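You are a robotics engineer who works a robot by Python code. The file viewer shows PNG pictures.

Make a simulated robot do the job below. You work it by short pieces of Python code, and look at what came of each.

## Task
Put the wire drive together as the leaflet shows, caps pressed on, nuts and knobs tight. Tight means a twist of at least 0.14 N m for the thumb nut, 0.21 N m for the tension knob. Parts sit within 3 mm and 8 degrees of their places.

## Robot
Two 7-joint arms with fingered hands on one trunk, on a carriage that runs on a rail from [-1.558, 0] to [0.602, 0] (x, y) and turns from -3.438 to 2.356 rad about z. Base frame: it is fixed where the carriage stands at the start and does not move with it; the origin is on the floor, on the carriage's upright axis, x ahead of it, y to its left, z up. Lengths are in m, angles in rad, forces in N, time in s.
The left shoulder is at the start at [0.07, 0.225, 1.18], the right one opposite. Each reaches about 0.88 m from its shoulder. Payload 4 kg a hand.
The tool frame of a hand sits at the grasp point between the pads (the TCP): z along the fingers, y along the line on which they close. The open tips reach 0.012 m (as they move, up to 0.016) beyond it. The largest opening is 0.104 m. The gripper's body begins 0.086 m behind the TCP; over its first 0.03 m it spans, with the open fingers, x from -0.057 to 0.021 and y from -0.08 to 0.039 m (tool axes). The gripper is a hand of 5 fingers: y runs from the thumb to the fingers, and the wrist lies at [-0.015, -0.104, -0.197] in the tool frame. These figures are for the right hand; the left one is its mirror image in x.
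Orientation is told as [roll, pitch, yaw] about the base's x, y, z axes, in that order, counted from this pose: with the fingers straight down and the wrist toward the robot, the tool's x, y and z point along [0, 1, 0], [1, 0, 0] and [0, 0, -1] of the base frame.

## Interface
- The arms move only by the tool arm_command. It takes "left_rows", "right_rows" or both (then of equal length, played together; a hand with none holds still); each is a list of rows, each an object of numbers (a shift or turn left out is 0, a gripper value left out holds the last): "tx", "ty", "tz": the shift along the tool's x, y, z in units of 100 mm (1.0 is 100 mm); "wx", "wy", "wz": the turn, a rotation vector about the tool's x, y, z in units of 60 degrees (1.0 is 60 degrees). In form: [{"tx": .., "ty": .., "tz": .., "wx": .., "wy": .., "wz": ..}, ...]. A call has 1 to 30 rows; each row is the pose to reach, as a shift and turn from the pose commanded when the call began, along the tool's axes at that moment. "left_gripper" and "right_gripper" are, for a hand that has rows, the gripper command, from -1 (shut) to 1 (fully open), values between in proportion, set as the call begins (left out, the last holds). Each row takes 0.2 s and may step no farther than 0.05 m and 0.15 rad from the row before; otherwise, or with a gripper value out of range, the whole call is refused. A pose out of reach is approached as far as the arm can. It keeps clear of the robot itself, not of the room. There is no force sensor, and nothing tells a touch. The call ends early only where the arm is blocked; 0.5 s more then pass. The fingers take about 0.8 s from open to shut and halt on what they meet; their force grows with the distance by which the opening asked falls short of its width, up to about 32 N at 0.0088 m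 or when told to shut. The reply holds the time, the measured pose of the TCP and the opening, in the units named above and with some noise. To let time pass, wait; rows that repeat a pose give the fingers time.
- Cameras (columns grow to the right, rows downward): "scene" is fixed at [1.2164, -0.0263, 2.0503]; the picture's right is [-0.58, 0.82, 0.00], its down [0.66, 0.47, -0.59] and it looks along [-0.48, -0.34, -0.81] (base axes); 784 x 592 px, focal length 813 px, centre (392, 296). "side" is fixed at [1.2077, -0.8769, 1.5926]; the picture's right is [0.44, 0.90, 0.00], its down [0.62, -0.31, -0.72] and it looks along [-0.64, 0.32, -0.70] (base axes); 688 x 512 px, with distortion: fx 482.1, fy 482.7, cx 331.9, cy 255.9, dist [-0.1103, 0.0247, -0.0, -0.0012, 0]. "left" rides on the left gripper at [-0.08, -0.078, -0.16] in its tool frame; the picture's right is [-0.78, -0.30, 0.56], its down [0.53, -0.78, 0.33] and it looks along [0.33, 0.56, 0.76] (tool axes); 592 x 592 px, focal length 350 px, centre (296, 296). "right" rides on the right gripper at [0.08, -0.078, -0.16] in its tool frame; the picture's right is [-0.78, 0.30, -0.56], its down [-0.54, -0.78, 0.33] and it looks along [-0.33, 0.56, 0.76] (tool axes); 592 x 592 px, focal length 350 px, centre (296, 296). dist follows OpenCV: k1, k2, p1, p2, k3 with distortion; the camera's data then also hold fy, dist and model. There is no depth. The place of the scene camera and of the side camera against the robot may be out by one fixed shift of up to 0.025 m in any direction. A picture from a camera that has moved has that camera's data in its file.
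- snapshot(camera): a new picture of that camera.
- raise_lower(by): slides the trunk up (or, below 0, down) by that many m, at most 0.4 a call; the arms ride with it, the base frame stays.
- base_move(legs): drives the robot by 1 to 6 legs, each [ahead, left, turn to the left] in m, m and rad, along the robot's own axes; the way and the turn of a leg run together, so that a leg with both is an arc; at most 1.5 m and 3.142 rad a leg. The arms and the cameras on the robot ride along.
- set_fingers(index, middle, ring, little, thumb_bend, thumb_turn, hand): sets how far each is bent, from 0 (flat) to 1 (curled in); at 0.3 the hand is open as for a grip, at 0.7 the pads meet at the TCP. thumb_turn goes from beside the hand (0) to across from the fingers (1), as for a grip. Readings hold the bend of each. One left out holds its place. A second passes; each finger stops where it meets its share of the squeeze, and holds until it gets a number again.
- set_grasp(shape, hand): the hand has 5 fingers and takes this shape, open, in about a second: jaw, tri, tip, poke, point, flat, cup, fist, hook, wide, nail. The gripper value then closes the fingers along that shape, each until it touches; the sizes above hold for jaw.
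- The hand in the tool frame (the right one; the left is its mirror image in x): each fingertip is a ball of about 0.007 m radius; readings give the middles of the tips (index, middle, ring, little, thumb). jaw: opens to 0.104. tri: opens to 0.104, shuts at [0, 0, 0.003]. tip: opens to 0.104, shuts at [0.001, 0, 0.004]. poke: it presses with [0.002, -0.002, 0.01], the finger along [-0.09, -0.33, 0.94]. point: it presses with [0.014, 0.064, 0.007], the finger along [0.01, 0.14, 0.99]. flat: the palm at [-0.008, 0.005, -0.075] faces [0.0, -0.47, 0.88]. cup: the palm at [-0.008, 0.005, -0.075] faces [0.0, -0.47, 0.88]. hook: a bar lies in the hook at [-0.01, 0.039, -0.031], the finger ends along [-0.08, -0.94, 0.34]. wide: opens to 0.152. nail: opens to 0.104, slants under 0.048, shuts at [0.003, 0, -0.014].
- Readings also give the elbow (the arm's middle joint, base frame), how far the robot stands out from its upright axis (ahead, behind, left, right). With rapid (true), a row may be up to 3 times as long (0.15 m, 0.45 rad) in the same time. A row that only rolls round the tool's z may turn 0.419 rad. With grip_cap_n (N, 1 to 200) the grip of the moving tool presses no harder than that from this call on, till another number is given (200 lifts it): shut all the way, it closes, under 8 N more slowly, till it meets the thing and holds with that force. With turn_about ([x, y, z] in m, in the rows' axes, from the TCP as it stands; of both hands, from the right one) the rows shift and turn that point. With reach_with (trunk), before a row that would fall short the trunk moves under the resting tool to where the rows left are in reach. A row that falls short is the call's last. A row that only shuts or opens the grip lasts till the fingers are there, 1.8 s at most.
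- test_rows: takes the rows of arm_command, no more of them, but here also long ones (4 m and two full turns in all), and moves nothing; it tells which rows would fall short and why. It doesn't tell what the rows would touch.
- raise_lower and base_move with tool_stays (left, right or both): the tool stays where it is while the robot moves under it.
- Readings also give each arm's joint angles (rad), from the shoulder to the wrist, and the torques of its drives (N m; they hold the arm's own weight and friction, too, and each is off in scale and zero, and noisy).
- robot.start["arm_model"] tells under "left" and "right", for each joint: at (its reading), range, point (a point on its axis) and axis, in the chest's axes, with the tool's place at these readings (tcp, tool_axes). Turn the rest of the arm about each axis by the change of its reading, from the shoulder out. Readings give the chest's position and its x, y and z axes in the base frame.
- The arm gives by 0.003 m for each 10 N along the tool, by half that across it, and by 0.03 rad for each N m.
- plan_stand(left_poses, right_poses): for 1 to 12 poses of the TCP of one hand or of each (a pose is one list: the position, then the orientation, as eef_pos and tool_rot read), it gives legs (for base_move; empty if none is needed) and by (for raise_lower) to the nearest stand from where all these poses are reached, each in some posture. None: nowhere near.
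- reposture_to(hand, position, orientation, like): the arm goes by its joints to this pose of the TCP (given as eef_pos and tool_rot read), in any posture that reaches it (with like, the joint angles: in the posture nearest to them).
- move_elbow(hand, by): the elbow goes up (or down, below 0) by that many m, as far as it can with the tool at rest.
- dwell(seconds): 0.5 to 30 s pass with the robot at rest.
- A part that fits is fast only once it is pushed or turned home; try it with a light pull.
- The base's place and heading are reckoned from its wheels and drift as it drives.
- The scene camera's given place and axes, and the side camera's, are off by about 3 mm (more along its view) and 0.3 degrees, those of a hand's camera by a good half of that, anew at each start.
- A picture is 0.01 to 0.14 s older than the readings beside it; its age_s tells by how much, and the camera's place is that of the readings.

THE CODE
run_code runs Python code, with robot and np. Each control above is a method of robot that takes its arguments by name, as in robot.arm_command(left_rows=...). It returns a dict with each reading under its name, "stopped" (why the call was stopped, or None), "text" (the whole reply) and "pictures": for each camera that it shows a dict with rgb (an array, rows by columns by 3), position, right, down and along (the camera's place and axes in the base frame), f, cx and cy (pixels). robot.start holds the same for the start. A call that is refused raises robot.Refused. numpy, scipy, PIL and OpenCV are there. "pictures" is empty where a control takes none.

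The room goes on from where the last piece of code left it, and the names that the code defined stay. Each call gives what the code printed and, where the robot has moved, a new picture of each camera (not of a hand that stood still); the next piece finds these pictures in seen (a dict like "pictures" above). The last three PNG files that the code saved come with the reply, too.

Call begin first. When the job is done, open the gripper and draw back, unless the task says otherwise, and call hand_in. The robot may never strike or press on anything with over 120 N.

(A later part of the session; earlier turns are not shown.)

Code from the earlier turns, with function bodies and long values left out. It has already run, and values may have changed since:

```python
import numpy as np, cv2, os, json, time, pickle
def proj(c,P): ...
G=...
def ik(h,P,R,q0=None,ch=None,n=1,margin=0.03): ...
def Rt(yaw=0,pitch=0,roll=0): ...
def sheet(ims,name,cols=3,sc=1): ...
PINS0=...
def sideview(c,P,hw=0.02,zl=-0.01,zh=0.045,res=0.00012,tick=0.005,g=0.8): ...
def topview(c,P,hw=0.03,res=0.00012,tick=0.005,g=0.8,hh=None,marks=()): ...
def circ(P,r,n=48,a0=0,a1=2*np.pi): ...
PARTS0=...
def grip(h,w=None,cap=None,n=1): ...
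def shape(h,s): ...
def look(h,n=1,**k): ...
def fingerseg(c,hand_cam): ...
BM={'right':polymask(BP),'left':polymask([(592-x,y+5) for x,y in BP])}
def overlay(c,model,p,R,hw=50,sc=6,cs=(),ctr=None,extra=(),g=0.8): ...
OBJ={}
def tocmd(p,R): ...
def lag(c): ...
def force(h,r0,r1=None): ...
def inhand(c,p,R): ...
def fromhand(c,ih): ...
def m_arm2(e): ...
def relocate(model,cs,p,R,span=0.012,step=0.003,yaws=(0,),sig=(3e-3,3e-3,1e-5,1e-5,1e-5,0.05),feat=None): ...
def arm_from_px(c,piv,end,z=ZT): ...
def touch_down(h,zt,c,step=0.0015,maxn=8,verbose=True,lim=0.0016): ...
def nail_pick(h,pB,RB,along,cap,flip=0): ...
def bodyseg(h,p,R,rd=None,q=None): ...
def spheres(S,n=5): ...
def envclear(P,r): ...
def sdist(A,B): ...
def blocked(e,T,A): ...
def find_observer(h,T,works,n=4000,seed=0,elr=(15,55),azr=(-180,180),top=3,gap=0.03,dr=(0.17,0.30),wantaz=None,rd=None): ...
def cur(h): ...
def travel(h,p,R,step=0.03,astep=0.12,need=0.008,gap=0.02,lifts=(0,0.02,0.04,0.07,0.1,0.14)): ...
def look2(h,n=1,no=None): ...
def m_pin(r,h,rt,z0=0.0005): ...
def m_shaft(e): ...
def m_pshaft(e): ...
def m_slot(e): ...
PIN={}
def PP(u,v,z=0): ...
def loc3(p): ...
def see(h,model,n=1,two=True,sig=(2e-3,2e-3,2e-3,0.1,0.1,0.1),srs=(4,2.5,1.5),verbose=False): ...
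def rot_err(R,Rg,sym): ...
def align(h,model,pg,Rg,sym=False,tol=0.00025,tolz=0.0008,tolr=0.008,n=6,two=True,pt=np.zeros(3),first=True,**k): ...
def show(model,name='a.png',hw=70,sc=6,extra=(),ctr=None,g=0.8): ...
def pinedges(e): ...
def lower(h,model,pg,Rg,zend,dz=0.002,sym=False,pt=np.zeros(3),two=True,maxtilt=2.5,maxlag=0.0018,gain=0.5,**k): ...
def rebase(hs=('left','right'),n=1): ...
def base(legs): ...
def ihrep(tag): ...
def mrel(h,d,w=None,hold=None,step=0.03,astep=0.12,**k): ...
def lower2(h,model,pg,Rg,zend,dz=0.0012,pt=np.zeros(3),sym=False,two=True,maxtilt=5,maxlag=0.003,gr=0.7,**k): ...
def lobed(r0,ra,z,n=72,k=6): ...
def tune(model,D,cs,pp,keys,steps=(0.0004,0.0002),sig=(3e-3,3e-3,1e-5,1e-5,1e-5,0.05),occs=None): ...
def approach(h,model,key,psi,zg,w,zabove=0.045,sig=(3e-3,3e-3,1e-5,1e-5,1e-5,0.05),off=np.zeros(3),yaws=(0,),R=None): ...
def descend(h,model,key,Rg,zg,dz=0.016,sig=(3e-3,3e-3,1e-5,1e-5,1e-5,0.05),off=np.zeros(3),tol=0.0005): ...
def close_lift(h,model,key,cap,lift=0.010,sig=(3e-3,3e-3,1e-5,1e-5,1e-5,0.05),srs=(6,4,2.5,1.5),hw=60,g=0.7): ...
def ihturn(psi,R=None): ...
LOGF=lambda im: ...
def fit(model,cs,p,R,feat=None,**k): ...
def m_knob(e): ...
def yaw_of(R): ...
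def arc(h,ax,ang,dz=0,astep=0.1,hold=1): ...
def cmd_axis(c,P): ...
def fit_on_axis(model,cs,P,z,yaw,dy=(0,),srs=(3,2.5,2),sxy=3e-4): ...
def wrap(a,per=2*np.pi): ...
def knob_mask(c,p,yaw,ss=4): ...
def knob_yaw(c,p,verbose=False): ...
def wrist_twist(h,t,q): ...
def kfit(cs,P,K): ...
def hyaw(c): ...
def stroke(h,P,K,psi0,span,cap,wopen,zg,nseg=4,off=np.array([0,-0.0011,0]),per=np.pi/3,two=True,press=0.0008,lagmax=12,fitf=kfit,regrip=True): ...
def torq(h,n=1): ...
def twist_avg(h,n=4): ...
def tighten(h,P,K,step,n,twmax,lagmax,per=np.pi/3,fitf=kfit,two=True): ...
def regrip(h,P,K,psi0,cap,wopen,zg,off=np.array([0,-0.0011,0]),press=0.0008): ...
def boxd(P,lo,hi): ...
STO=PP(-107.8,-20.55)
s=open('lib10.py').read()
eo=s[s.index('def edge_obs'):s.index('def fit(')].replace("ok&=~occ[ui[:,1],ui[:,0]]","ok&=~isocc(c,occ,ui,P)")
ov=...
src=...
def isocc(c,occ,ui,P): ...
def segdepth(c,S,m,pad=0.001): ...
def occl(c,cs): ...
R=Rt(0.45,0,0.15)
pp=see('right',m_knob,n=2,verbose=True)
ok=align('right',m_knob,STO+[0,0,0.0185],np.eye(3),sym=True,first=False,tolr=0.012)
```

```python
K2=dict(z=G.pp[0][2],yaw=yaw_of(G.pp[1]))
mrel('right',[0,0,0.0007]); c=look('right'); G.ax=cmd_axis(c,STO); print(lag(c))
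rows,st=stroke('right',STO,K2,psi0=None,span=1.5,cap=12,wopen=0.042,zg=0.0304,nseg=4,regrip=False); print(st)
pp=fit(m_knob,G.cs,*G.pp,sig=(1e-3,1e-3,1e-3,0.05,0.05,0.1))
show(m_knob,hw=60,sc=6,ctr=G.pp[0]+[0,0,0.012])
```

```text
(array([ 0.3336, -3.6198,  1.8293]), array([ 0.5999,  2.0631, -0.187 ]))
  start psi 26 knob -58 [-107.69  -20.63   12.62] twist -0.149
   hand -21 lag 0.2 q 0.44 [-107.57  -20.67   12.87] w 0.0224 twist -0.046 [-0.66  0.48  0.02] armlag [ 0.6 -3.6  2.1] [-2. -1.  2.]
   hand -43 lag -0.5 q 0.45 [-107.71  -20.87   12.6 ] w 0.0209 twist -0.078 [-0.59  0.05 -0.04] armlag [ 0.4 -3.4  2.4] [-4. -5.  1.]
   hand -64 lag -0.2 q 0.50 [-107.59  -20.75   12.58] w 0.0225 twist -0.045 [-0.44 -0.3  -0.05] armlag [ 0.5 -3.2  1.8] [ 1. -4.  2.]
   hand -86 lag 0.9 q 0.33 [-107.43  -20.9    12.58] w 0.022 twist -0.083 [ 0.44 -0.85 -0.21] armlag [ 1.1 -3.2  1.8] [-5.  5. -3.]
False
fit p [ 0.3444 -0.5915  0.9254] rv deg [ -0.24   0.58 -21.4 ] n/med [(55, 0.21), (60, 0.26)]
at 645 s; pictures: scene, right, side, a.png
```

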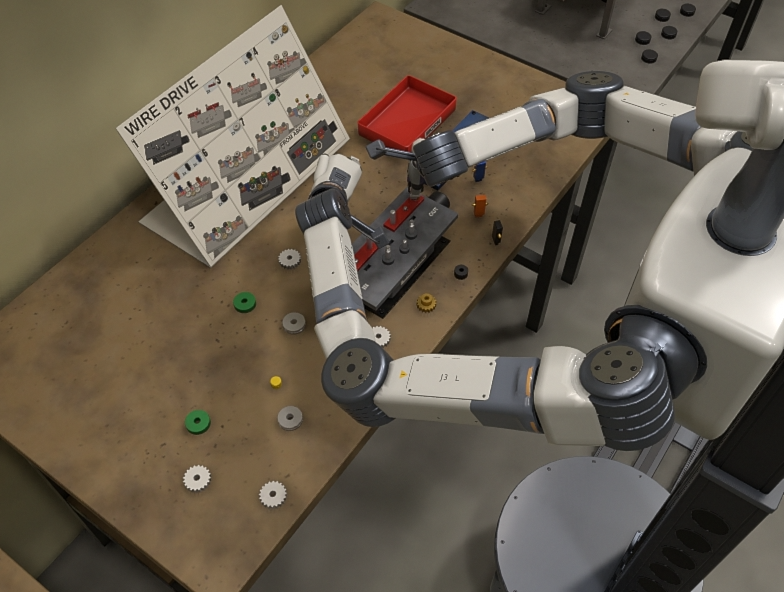

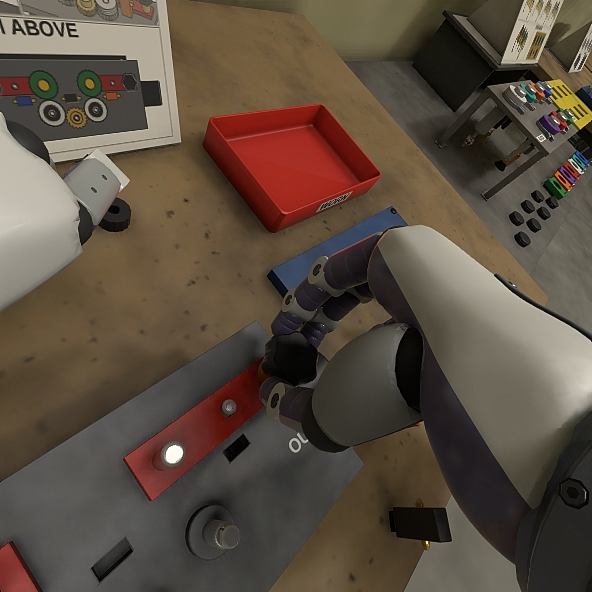

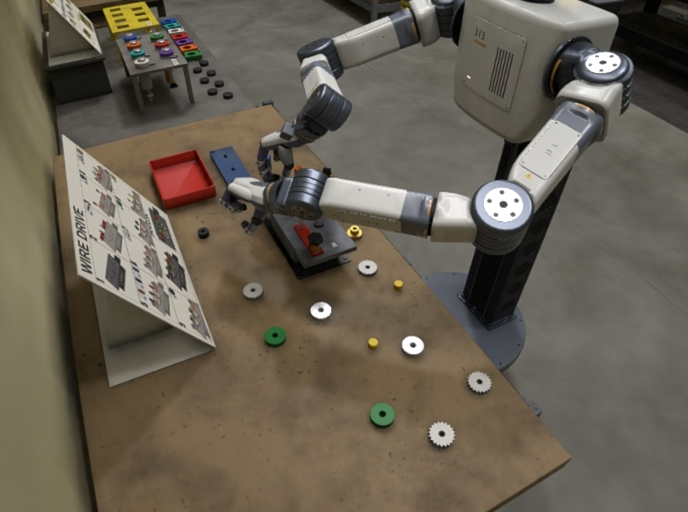

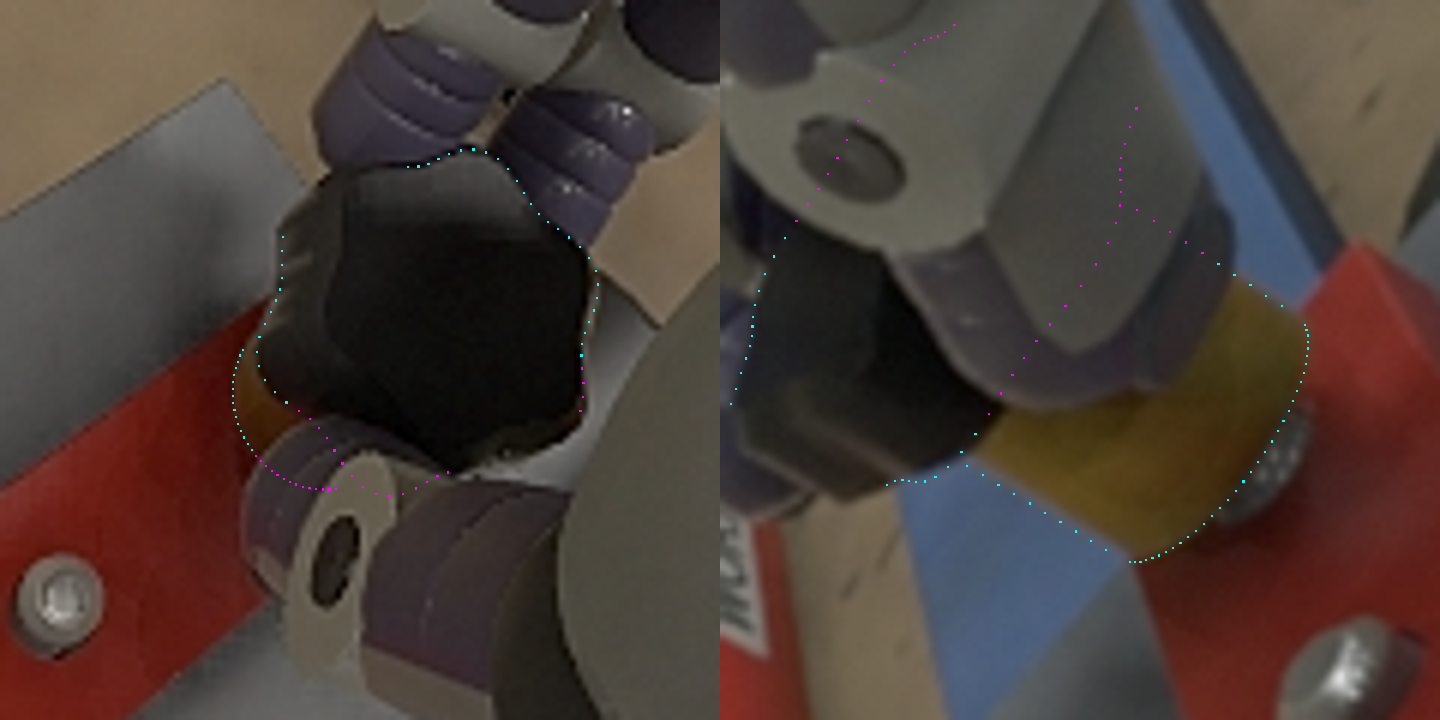

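```python
LOG2=[]
for i in range(3):
    psi=wrap(K2['yaw']-np.radians(28)-1.0,np.pi/3)+1.0
    rows,st=stroke('right',STO,K2,psi0=psi,span=2.094,cap=12,wopen=0.042,zg=0.0304); LOG2.append(rows)
    if st: print('stopped'); break
show(m_knob,hw=60,sc=6,ctr=G.pp[0]+[0,0,0.012])
```

```text
start psi 69 knob -140 [-107.75  -20.62   12.35] twist -0.061
   hand -30 lag 0.8 q 0.48 [-107.73  -20.67   12.22] w 0.0209 twist 0.002 [-0.14  0.08 -0.01] armlag [ 1.6 -3.1  2.6] [-5. -5.  5.]
   hand -60 lag -0.9 q 0.43 [-107.55  -20.55   12.41] w 0.021 twist 0.013 [-0.23 -0.39 -0.06] armlag [ 1.3 -3.2  2.7] [-2. -7.  1.]
   hand -90 lag -3.9 q 0.41 [-107.5   -21.     12.17] w 0.0209 twist 0.014 [-0.18 -0.77 -0.1 ] armlag [ 1.  -3.   2.8] [-4. -7.  2.]
   hand -120 lag -1.8 q 0.34 [-107.48  -20.91   12.15] w 0.0202 twist -0.013 [ 0.13 -0.89 -0.13] armlag [ 1.2 -3.7  2.4] [-1.  5.  1.]
  start psi 70 knob -261 [-107.77  -20.69   11.86] twist -0.053
   hand -30 lag 1.2 q 0.50 [-107.7   -20.66   11.9 ] w 0.0197 twist 0.003 [-0.68  0.35 -0.06] armlag [ 2.1 -3.2  2.4] [-1. -5. -3.]
   hand -60 lag 1.4 q 0.43 [-107.73  -20.58   11.85] w 0.0204 twist -0.011 [-0.82 -0.45 -0.1 ] armlag [ 2.1 -3.3  2.4] [-3. -7. -4.]
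   hand -90 lag 0.4 q 0.42 [-107.36  -21.01   11.86] w 0.0204 twist 0.030 [-0.24 -1.16 -0.14] armlag [ 1.4 -3.   2.3] [-5. -6.  4.]
   hand -120 lag 3.9 q 0.43 [-107.39  -20.82   11.84] w 0.0189 twist -0.004 [ 0.   -1.23 -0.14] armlag [ 2.  -3.8  2.5] [-5. -3. -3.]
  start psi 75 knob -376 [-107.85  -20.65   11.51] twist -0.075
   hand -30 lag 3.1 q 0.49 [-107.75  -20.65   11.5 ] w 0.0215 twist -0.033 [-0.64  0.51 -0.09] armlag [ 1.9 -3.   1.9] [-1. -8. -3.]
   hand -60 lag 3.3 q 0.39 [-107.72  -20.43   11.66] w 0.0209 twist -0.001 [-0.78 -0.45 -0.1 ] armlag [ 1.8 -2.8  2. ] [-2. -4.  2.]
   hand -90 lag 2.7 q 0.44 [-107.73  -20.81   11.14] w 0.0204 twist 0.024 [-0.75 -1.3  -0.14] armlag [ 1.7 -2.9  2.2] [-7. -6. -2.]
   hand -120 lag 5.0 q 0.36 [-107.37  -20.75   11.54] w 0.0203 twist -0.017 [-0.54 -1.11 -0.08] armlag [ 1.8 -3.8  1.8] [-3.  0.  3.]
at 692 s; pictures: scene, right, side, a.png
```

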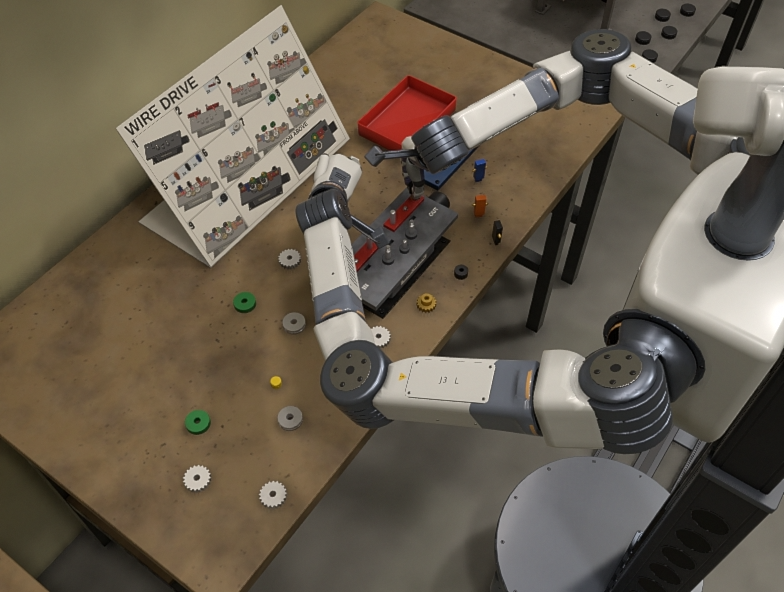

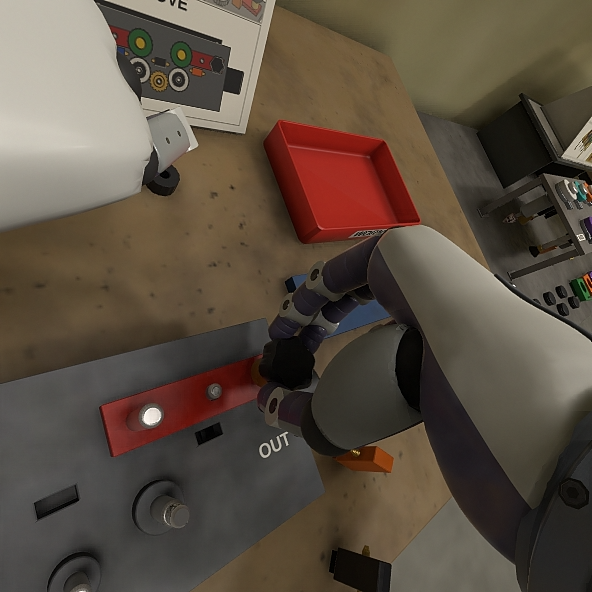

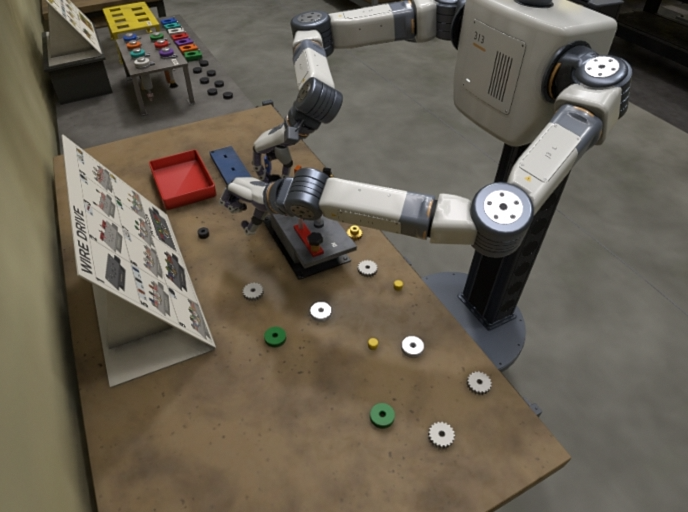

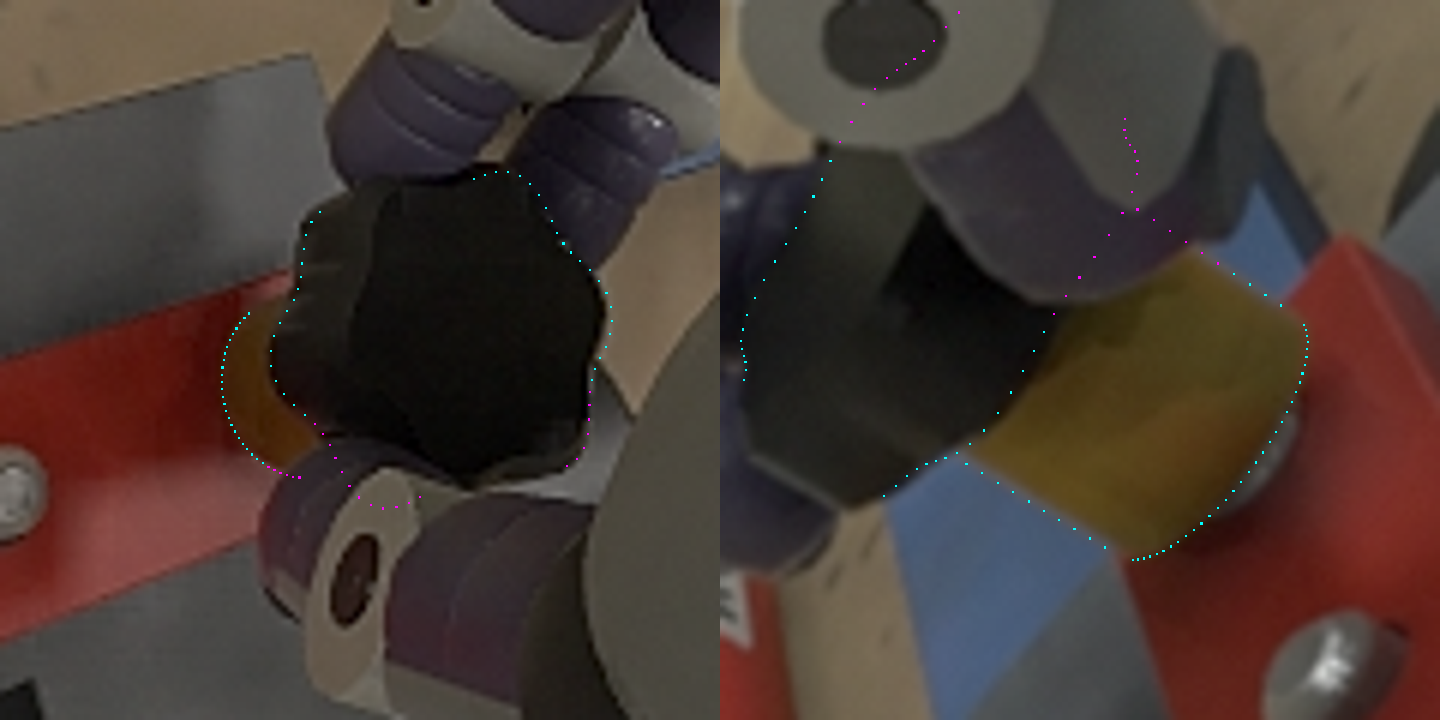

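```python
for i in range(5):
    psi=wrap(K2['yaw']-np.radians(28)-1.0,np.pi/3)+1.0
    rows,st=stroke('right',STO,K2,psi0=psi,span=2.094,cap=12,wopen=0.042,zg=0.0304,nseg=3); LOG2.append(rows)
    if st: print('stopped'); break
print(G.last['right_elbow'],G.last['chest position'],G.last['right_joint angles'])
```

```text
start psi 81 knob -491 [-107.8   -20.63   11.06] twist -0.084
   hand -40 lag 4.3 q 0.50 [-107.76  -20.68   10.93] w 0.0211 twist -0.012 [-0.67  0.13 -0.1 ] armlag [ 1.5 -3.3  2.2] [-1. -5. -4.]
   hand -80 lag 1.1 q 0.37 [-107.64  -20.68   10.92] w 0.0201 twist 0.015 [-0.88 -0.78 -0.1 ] armlag [ 2.1 -3.9  2.2] [-5. -8. -0.]
   hand -120 lag 4.4 q 0.36 [-107.52  -20.68   10.96] w 0.0217 twist -0.083 [-0.4  -1.36 -0.2 ] armlag [ 1.9 -4.2  2. ] [-9. -2. -1.]
  start psi 85 knob -605 [-107.77  -20.63   10.67] twist -0.049
   hand -40 lag 4.7 q 0.49 [-107.73  -20.66   10.59] w 0.0216 twist 0.004 [-0.81  0.33 -0.11] armlag [ 2.4 -3.3  1.4] [ 4. -6. 10.]
   hand -80 lag 1.5 q 0.39 [-107.63  -20.62   10.59] w 0.0226 twist 0.015 [-1.09 -0.68 -0.09] armlag [ 2.5 -3.6  1.7] [-3. -6.  0.]
   hand -120 lag 2.8 q 0.33 [-107.76  -20.69   10.07] w 0.0219 twist -0.005 [-0.71 -1.47 -0.12] armlag [ 2.2 -4.2  1.8] [-4. -3.  4.]
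  start psi 30 knob -721 [-107.76  -20.71   10.27] twist -0.107
   hand -40 lag 0.5 q 0.45 [-107.7   -20.63   10.29] w 0.0231 twist -0.033 [-1.16 -0.54 -0.05] armlag [ 0.8 -2.8  2.1] [-3. -5. -3.]
   hand -80 lag 2.7 q 0.35 [-107.59  -20.87   10.25] w 0.0205 twist -0.050 [-0.03 -1.04 -0.15] armlag [ 1.3 -3.1  2.2] [-1. -1. -4.]
   hand -120 lag -4.5 q 0.21 [-107.85  -20.75    9.81] w 0.0202 twist 0.002 [ 0.5  -1.42 -0.11] armlag [ 1.  -2.8  2.5] [-2. -0. -2.]
  start psi 87 knob -836 [-107.79  -20.69    9.82] twist -0.087
   hand -40 lag 4.1 q 0.46 [-107.8   -20.61    9.89] w 0.0192 twist -0.014 [-0.46  0.5  -0.07] armlag [ 1.9 -2.9  2.2] [-5. -7. -1.]
   hand -80 lag -0.1 q 0.17 [-107.64  -20.59    9.85] w 0.0198 twist 0.027 [-0.94 -0.61 -0.04] armlag [ 1.7 -3.2  2.4] [-4. -5.  1.]
   hand -120 lag 1.2 q 0.40 [-107.65  -20.62    9.45] w 0.0199 twist -0.028 [-0.08 -1.44 -0.19] armlag [ 1.7 -3.6  2.4] [-2. -5.  1.]
  start psi 37 knob -953 [-107.73  -20.57    9.62] twist -0.083
   hand -40 lag -0.5 q 0.35 [-107.67  -20.77    9.45] w 0.0216 twist 0.002 [-0.96 -0.82 -0.06] armlag [ 1.8 -2.5  2.8] [-3. -3. -2.]
   hand -79 lag 0.7 q 0.35 [-107.48  -20.69    9.37] w 0.0214 twist -0.043 [ 0.16 -1.35 -0.2 ] armlag [ 2.3 -3.1  2.7] [-2. -1. 10.]
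   hand -120 lag -3.1 q 0.26 [-107.81  -20.78    9.28] w 0.0207 twist -0.025 [ 0.21 -1.7  -0.11] armlag [ 1.8 -3.6  2.8] [-1.  3. -4.]
[0.1801, -0.4046, 1.2356] [0.4642, -0.0001, 1.2105] [1.667, 0.229, -1.909, 1.365, 1.375, -1.827, 2.553]
at 763 s; pictures: scene, right, side
```

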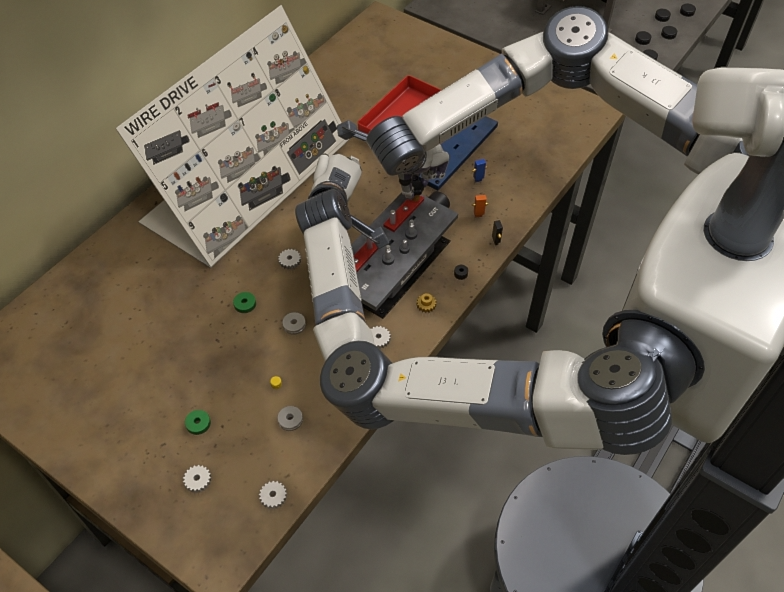

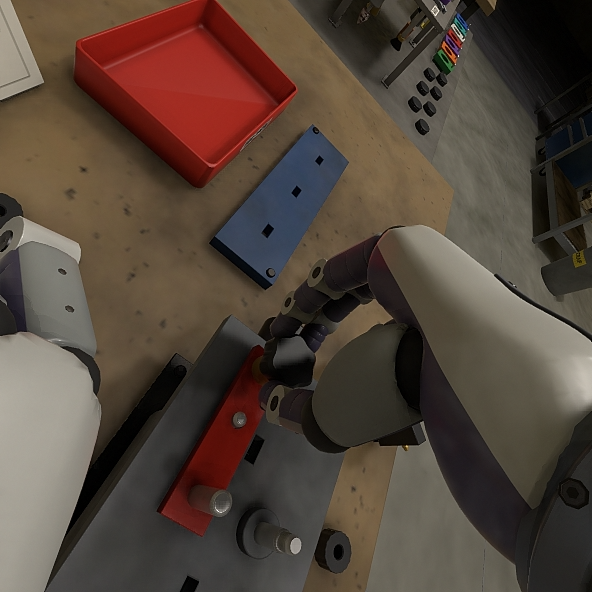

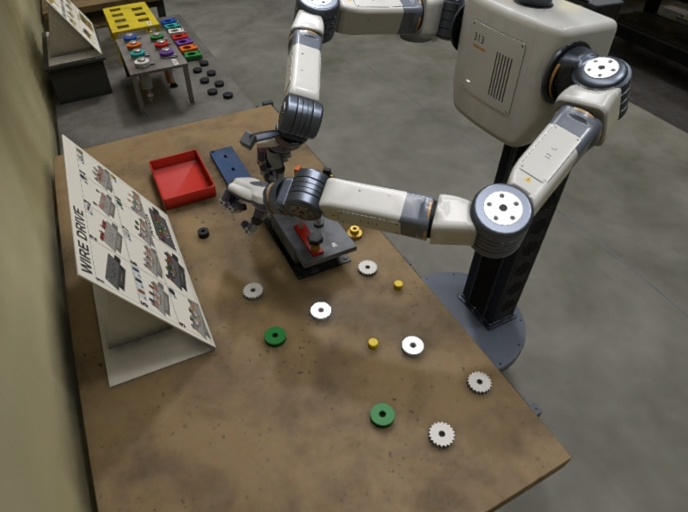

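```python
for i in range(4):
    rows,st=stroke('right',STO,K2,psi0=1.22,span=2.094,cap=12,wopen=0.042,zg=0.0304,nseg=3); LOG2.append(rows)
    if st or rows[-1][2]>0.12: print('stopped'); break
print(G.last['right_elbow'],G.last['chest position'],G.last['right_joint angles'])
```

```text
start psi 70 knob -1066 [-107.77  -20.65    9.19] twist -0.068
   hand -40 lag 1.2 q 0.25 [-107.57  -20.63    9.19] w 0.0237 twist 0.014 [-0.28  0.02 -0.01] armlag [ 1.6 -3.9  2.3] [-3. -4.  3.]
   hand -80 lag 1.8 q 0.35 [-107.56  -20.85    9.12] w 0.0235 twist 0.013 [-0.12 -0.34 -0.03] armlag [ 0.4 -3.3  2.6] [-0. -2.  3.]
   hand -120 lag 0.3 q 0.34 [-107.38  -21.11    9.19] w 0.0235 twist -0.009 [ 0.06 -0.93 -0.1 ] armlag [ 0.8 -3.3  2.2] [0. 3. 8.]
  start psi 70 knob -1187 [-107.79  -20.68    8.85] twist -0.022
   hand -40 lag -0.7 q 0.27 [-107.48  -20.57    8.88] w 0.021 twist -0.000 [-0.61  0.08 -0.04] armlag [ 1.2 -3.5  2.4] [-4. -5.  5.]
   hand -80 lag 1.8 q 0.29 [-107.53  -20.9     8.85] w 0.0218 twist -0.009 [ 0.12 -0.19 -0.05] armlag [ 1.1 -3.3  2.1] [-4. -4.  5.]
   hand -120 lag -0.5 q 0.27 [-107.58  -21.08    8.5 ] w 0.0215 twist -0.038 [ 0.18 -0.56 -0.11] armlag [ 0.4 -3.5  2.1] [-1.  2.  4.]
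  start psi 70 knob -1309 [-107.74  -20.69    8.41] twist -0.049
   hand -40 lag 1.4 q 0.19 [-107.54  -20.57    8.43] w 0.0229 twist -0.034 [-0.52 -0.44 -0.14] armlag [ 2.3 -3.4  2.3] [-5. -4.  0.]
   hand -80 lag 3.2 q 0.29 [-107.61  -20.87    8.24] w 0.0229 twist 0.025 [-0.31 -1.3  -0.15] armlag [ 1.8 -3.6  2.5] [-5. -4.  2.]
   hand -120 lag 0.3 q 0.29 [-107.49  -21.04    7.99] w 0.023 twist -0.032 [ 0.16 -1.1  -0.15] armlag [ 1.5 -4.1  2.2] [-3. -0.  8.]
  start psi 70 knob -1431 [-107.76  -20.5     8.17] twist -0.098
   hand -40 lag 1.2 q 0.23 [-107.62  -20.42    8.18] w 0.0231 twist -0.012 [-0.49 -0.11 -0.07] armlag [ 1.2 -3.4  2.8] [-4. -5.  5.]
   hand -79 lag 2.9 q 0.31 [-107.59  -20.69    8.  ] w 0.0238 twist 0.050 [-0.05 -0.58 -0.04] armlag [ 1.4 -3.3  2.7] [-6. -3. 13.]
   hand -120 lag 10.0 q 0.30 [-107.5   -20.93    7.92] w 0.0239 twist 0.077 [ 0.24 -1.4  -0.09] armlag [ 1.5 -4.6  2.6] [-5.  1.  2.]
[0.1396, -0.3912, 1.2628] [0.4639, -0.0002, 1.2052] [1.77, 0.353, -2.007, 1.641, 1.196, -1.553, 2.21]
at 822 s; pictures: scene, right, side
```

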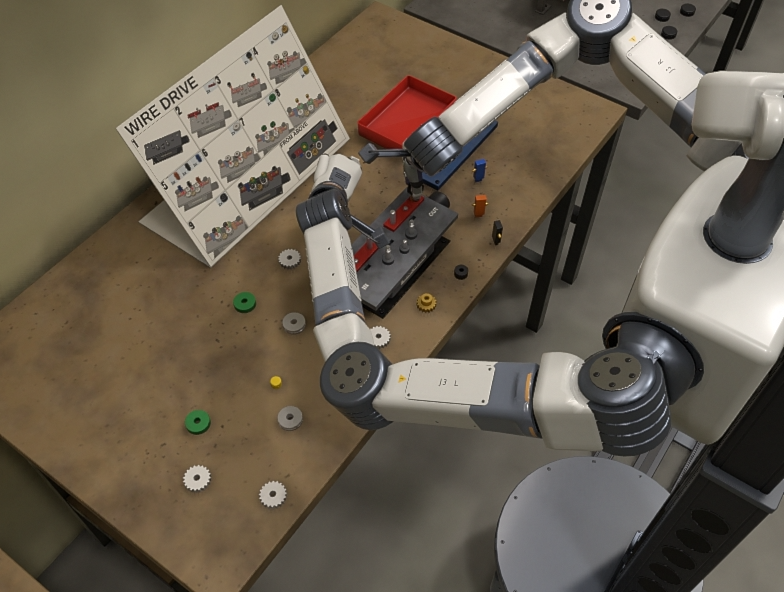

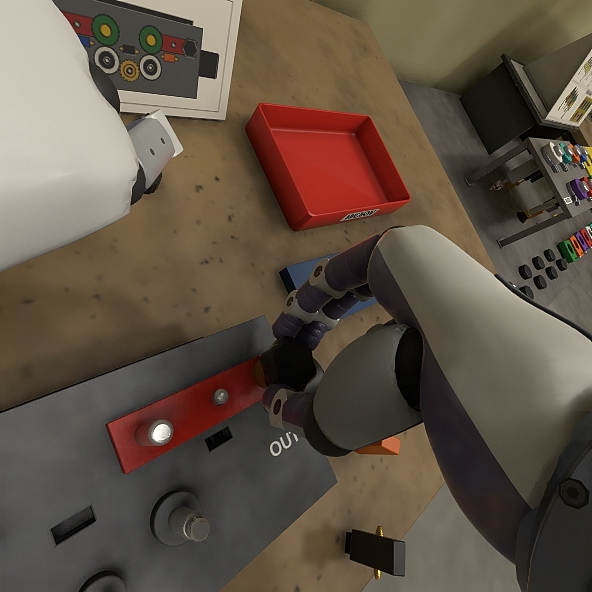

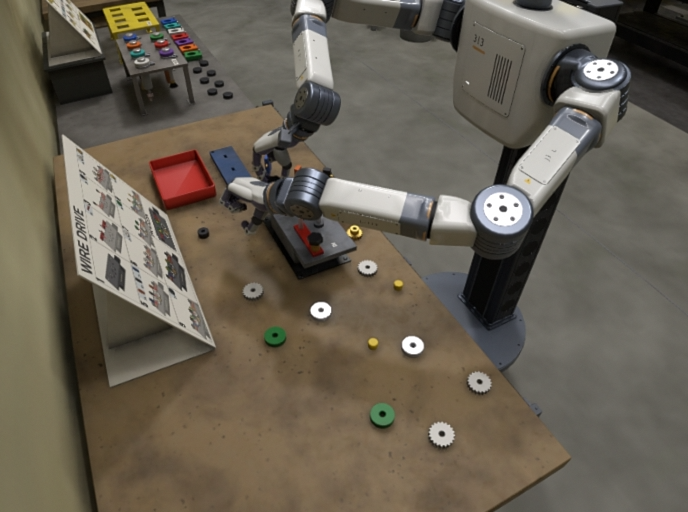

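```python
psi=wrap(K2['yaw']-np.radians(8)-1.0,np.pi/3)+1.0; print(np.degrees(psi))
regrip('right',STO,K2,psi,20,0.042,0.0304)
tighten('right',STO,K2,np.radians(10),10,0.40,26)
show(m_knob,hw=70,sc=5,ctr=G.pp[0]+[0,0,0.015])
```

```text
71.02179969832709
  start psi 71 part -1543.2 twist -0.085 +- 0.014
   hand -10 part -1542.7 lag 10.1 [-107.81  -20.7     7.67] w 0.0204 twist -0.049 +- 0.014 [0.29, 0.87, 0.05] armlag [ 0.8 -2.8  1.4] [ 4. -5.  7.]
   hand -20 part -1549.0 lag 14.0 [-107.69  -20.62    7.8 ] w 0.0203 twist 0.086 +- 0.024 [0.17, 1.35, 0.19] armlag [ 0.6 -3.1  1.2] [ 2. -3.  5.]
   hand -30 part -1558.7 lag 14.2 [-107.7   -20.64    7.7 ] w 0.0196 twist 0.150 +- 0.012 [0.18, 1.26, 0.29] armlag [ 0.4 -3.4  1.1] [ 1. -5.  5.]
   hand -39 part -1566.3 lag 16.2 [-107.77  -20.62    7.77] w 0.0198 twist 0.188 +- 0.024 [0.05, 1.0, 0.32] armlag [-0.2 -3.7  1.3] [-4. -7. 12.]
   hand -49 part -1575.8 lag 16.6 [-107.81  -20.69    7.69] w 0.0197 twist 0.248 +- 0.004 [-0.02, 0.81, 0.36] armlag [ 0.1 -3.2  1.2] [-2. -6. 14.]
   hand -59 part -1584.8 lag 17.4 [-107.65  -20.68    7.84] w 0.0197 twist 0.292 +- 0.004 [-0.15, 0.59, 0.38] armlag [ 0.5 -2.8  1.3] [-2. -7. 17.]
   hand -69 part -1592.0 lag 20.2 [-107.57  -20.61    7.9 ] w 0.0197 twist 0.328 +- 0.024 [-0.46, -0.18, 0.32] armlag [ 0.8 -2.6  1.3] [-2. -8. 20.]
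   hand -79 part -1600.6 lag 21.6 [-107.51  -20.68    7.92] w 0.019 twist 0.375 +- 0.006 [-0.72, -0.43, 0.35] armlag [ 1.2 -2.5  1.4] [ 0. -6. 18.]
   hand -89 part -1608.5 lag 23.4 [-107.44  -20.85    7.93] w 0.0189 twist 0.400 +- 0.027 [-0.71, -1.06, 0.32] armlag [ 1.2 -2.7  1.5] [ 3. -5. 23.]
at 854 s; pictures: scene, right, side, a.png
```

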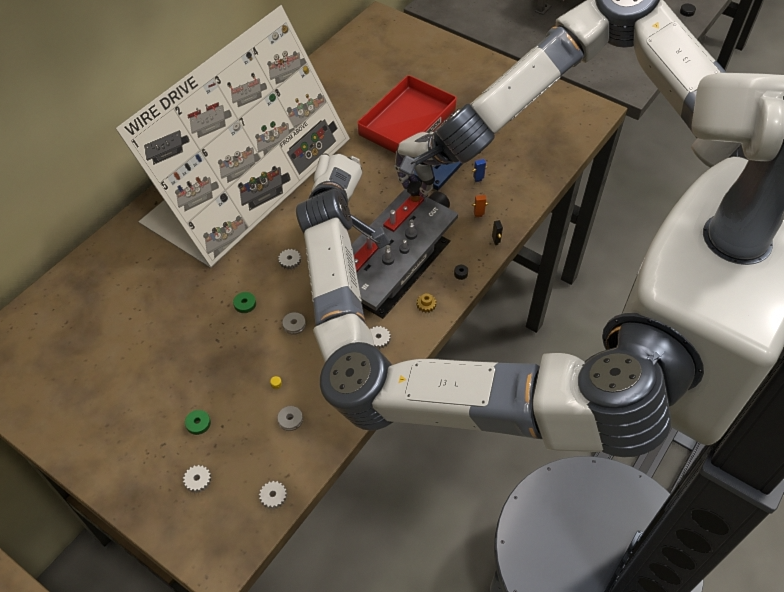

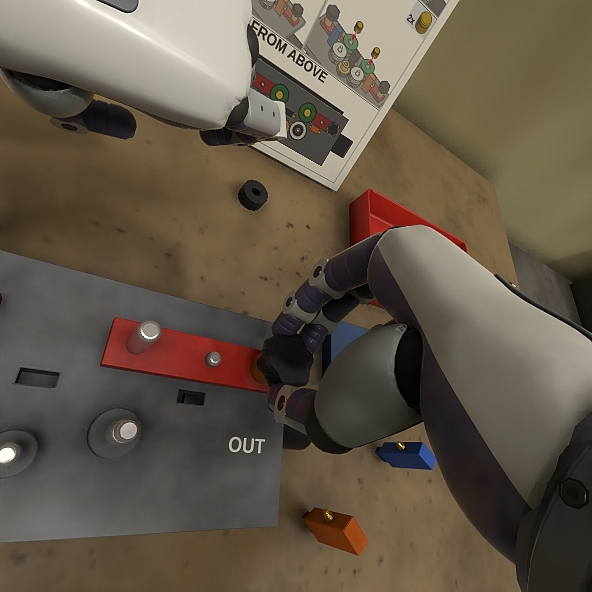

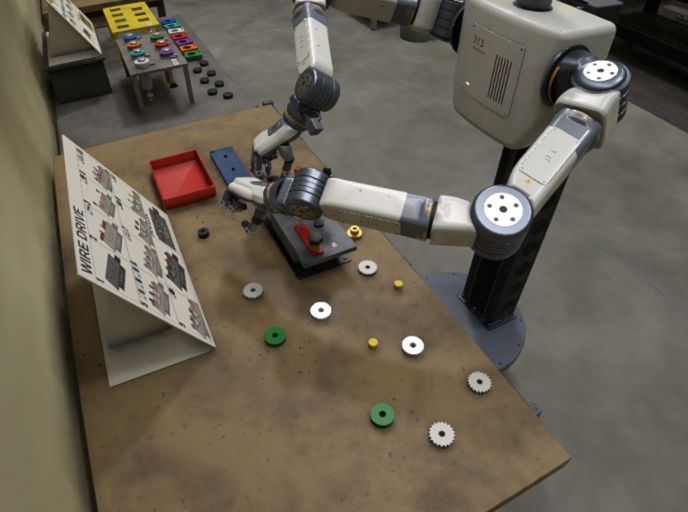

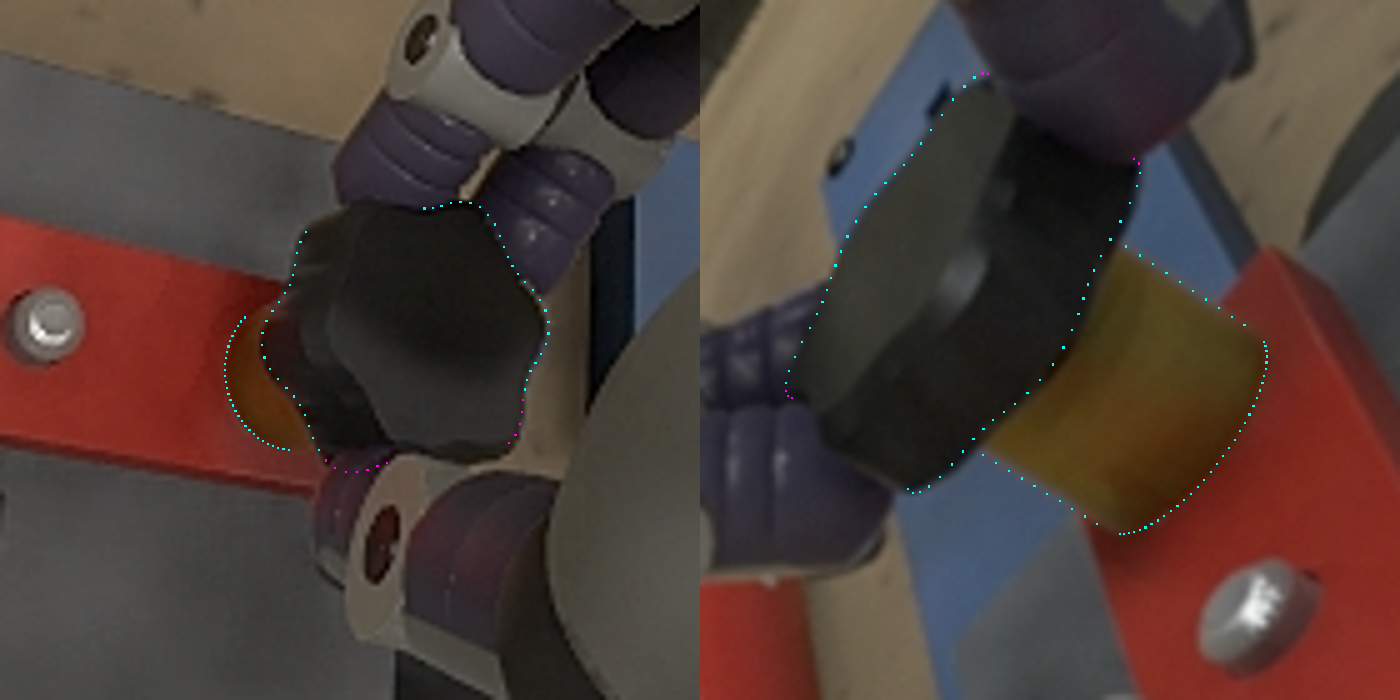

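```python
arc('right',G.ax,np.radians(4)); grip('right',0.046); print('free twist',twist_avg('right',3))
mrel('right',[0,0,0.055],step=0.012)
PINS0.append((-0.108,-0.0205,0.018,0.042))
cs=list(look2('right',2)); print(cs[0]['n'],cs[1]['n']); p_,y,q=kfit(cs,STO,K2); print(loc3(p_),np.degrees(y),np.degrees(wrap(K2['yaw'],np.pi/3)))
ims=[overlay(c,m_knob,*G.pp,hw=60,sc=5,cs=cs,ctr=p_+[0,0,0.015]) for c in cs]
sheet(ims,'a.png')
print(PIN); print({k:(np.round(v,4) if not isinstance(v,tuple) else v) for k,v in PARTS0.items()}); print(list(OBJ))
for k in('armI','armO'): print(k,loc3(OBJ[k][0]+OBJ[k][1]@[-0.0398,0,0]))
```

```text
free twist (np.float64(-0.07223546865542618), np.float64(0.00918649312493065))
135 53
[-107.9   -20.68    7.69] 16.094914034262093 11.501303614389876
{'studI': array([ 0.5598, -0.5911,  0.9128]), 'studO': array([ 0.3442, -0.5914,  0.9128]), 'pivI': array([ 0.5276, -0.5907,  0.9128]), 'pivO': array([ 0.3762, -0.5909,  0.9128]), 'shI': array([ 0.4879, -0.5504,  0.9128]), 'shO': array([ 0.4161, -0.5504,  0.9128]), 'pin': array([ 0.4521, -0.5403,  0.9128]), 'slI': array([ 0.5217, -0.5704,  0.9128]), 'slC': array([ 0.4519, -0.5704,  0.9128]), 'slO': array([ 0.3821, -0.5705,  0.9128])}
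{'gearA': array([ 0.926 , -0.454 ,  0.8507]), 'gearB': array([ 0.975 , -0.566 ,  0.8507]), 'gearC': array([ 0.6012, -0.4932,  0.8507]), 'gearD': array([ 0.5557, -0.7291,  0.8507]), 'greenA': array([ 0.9022, -0.6339,  0.8507]), 'greenB': array([ 0.6782, -0.7284,  0.8507]), 'greyA': array([ 0.8098, -0.5156,  0.8507]), 'greyB': array([ 0.6642, -0.6325,  0.8507]), 'capA': array([ 0.6698, -0.4596,  0.8507]), 'capB': array([ 0.772 , -0.5772,  0.8507]), 'brass': array([ 0.4899, -0.4645,  0.8507]), 'nutA': array([ 0.3968, -0.4512,  0.8507]), 'nutB': array([ 0.3387, -0.7718,  0.8507]), 'knobA': array([ 0.4801, -0.727 ,  0.8507]), 'knobB': array([ 0.387 , -0.6521,  0.8507]), 'blue': array([ 0.177 , -0.552 ,  0.8507]), 'orange': array([ 0.2568, -0.5009,  0.8507]), 'black': array([ 0.296 , -0.44  ,  0.8507])}
['armA', 'armB', 'greenA', 'armI', 'armO', 'knobA', 'knobB']
armI [ 36.02 -20.33   0.42]
armO [-35.89 -20.42   0.55]
at 859 s; pictures: scene, right, side, a.png
```

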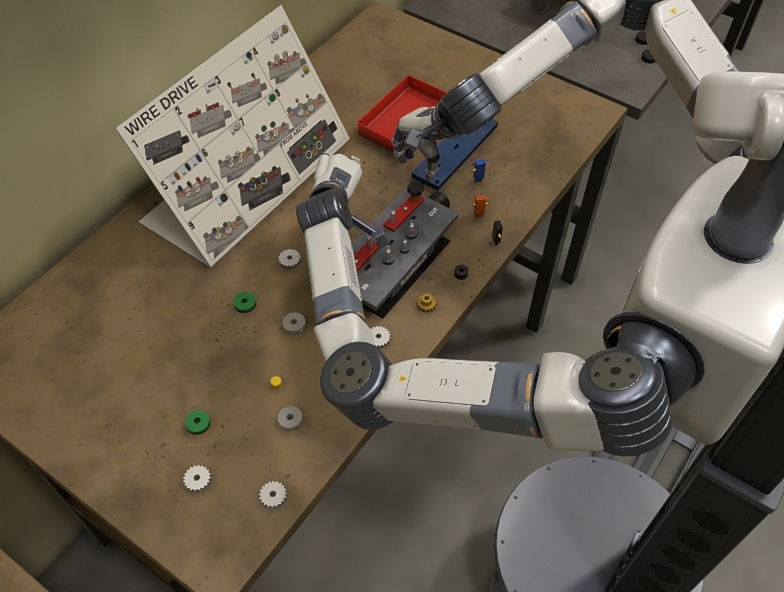

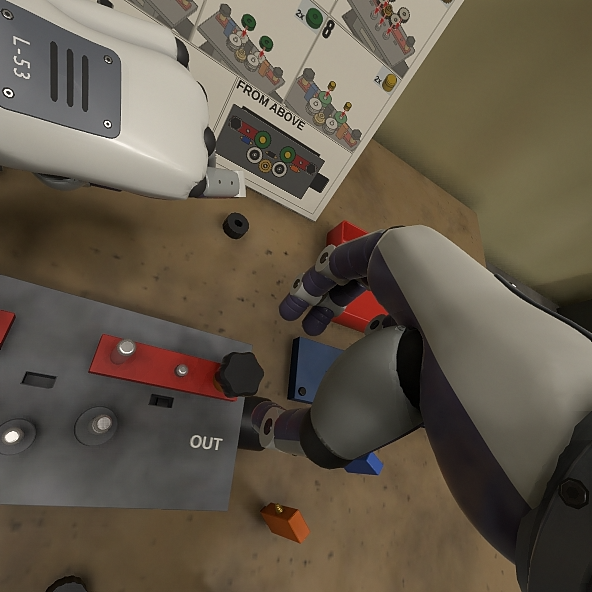

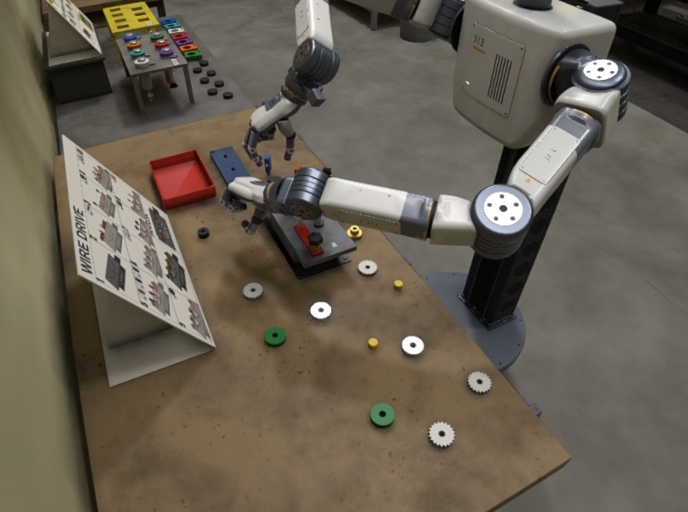

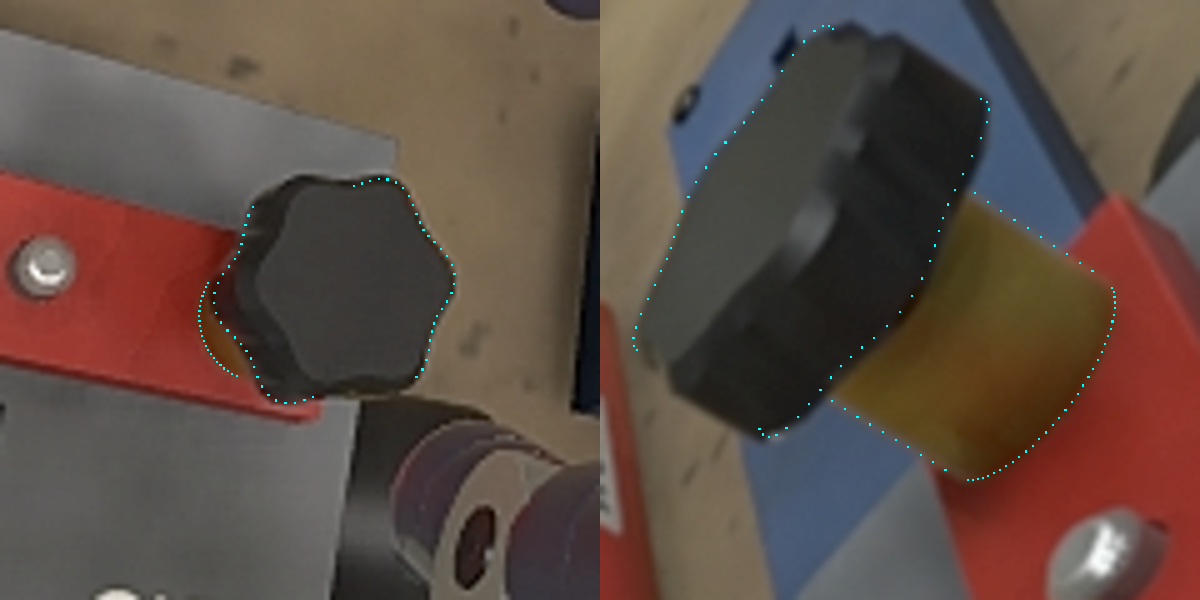

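```python
pD=PARTS0['gearD']
travel('left',cur('left')[0]+[0.06,0,0.05],cur('left')[1]); shape('left','tri'); grip('left',0.056)
RgD=Rt(-0.3)
travel('left',pD+[0,0,0.08],RgD)
ob=find_observer('right',[pD+[0,0,0.005],pD+[0,0.025,0.005],pD+[0,-0.025,0.005]],[(pD+[0,0,0.012],RgD),(pD+[0,0,0.08],RgD)],elr=(15,35),dr=(0.17,0.28))
travel('right',*ob[0])
cs=list(look2('left',3)); G.cs=cs
sheet([topview(cs[0],pD+[0,0,0.0095],hw=0.03,res=0.0001),sideview(cs[1],pD,hw=0.03,zl=-0.02,zh=0.04,res=0.0001)],'a.png')
```

```text
obs score 2.26 dist 0.276 el 30 az 131 ang 27 blk 0.00 [102. 185.] [ 0.4125 -0.7377  0.9481] [ 1.56  0.48 -2.    1.43 -0.04 -0.39  1.24]
at 868 s; pictures: scene, right, left, side, a.png
```

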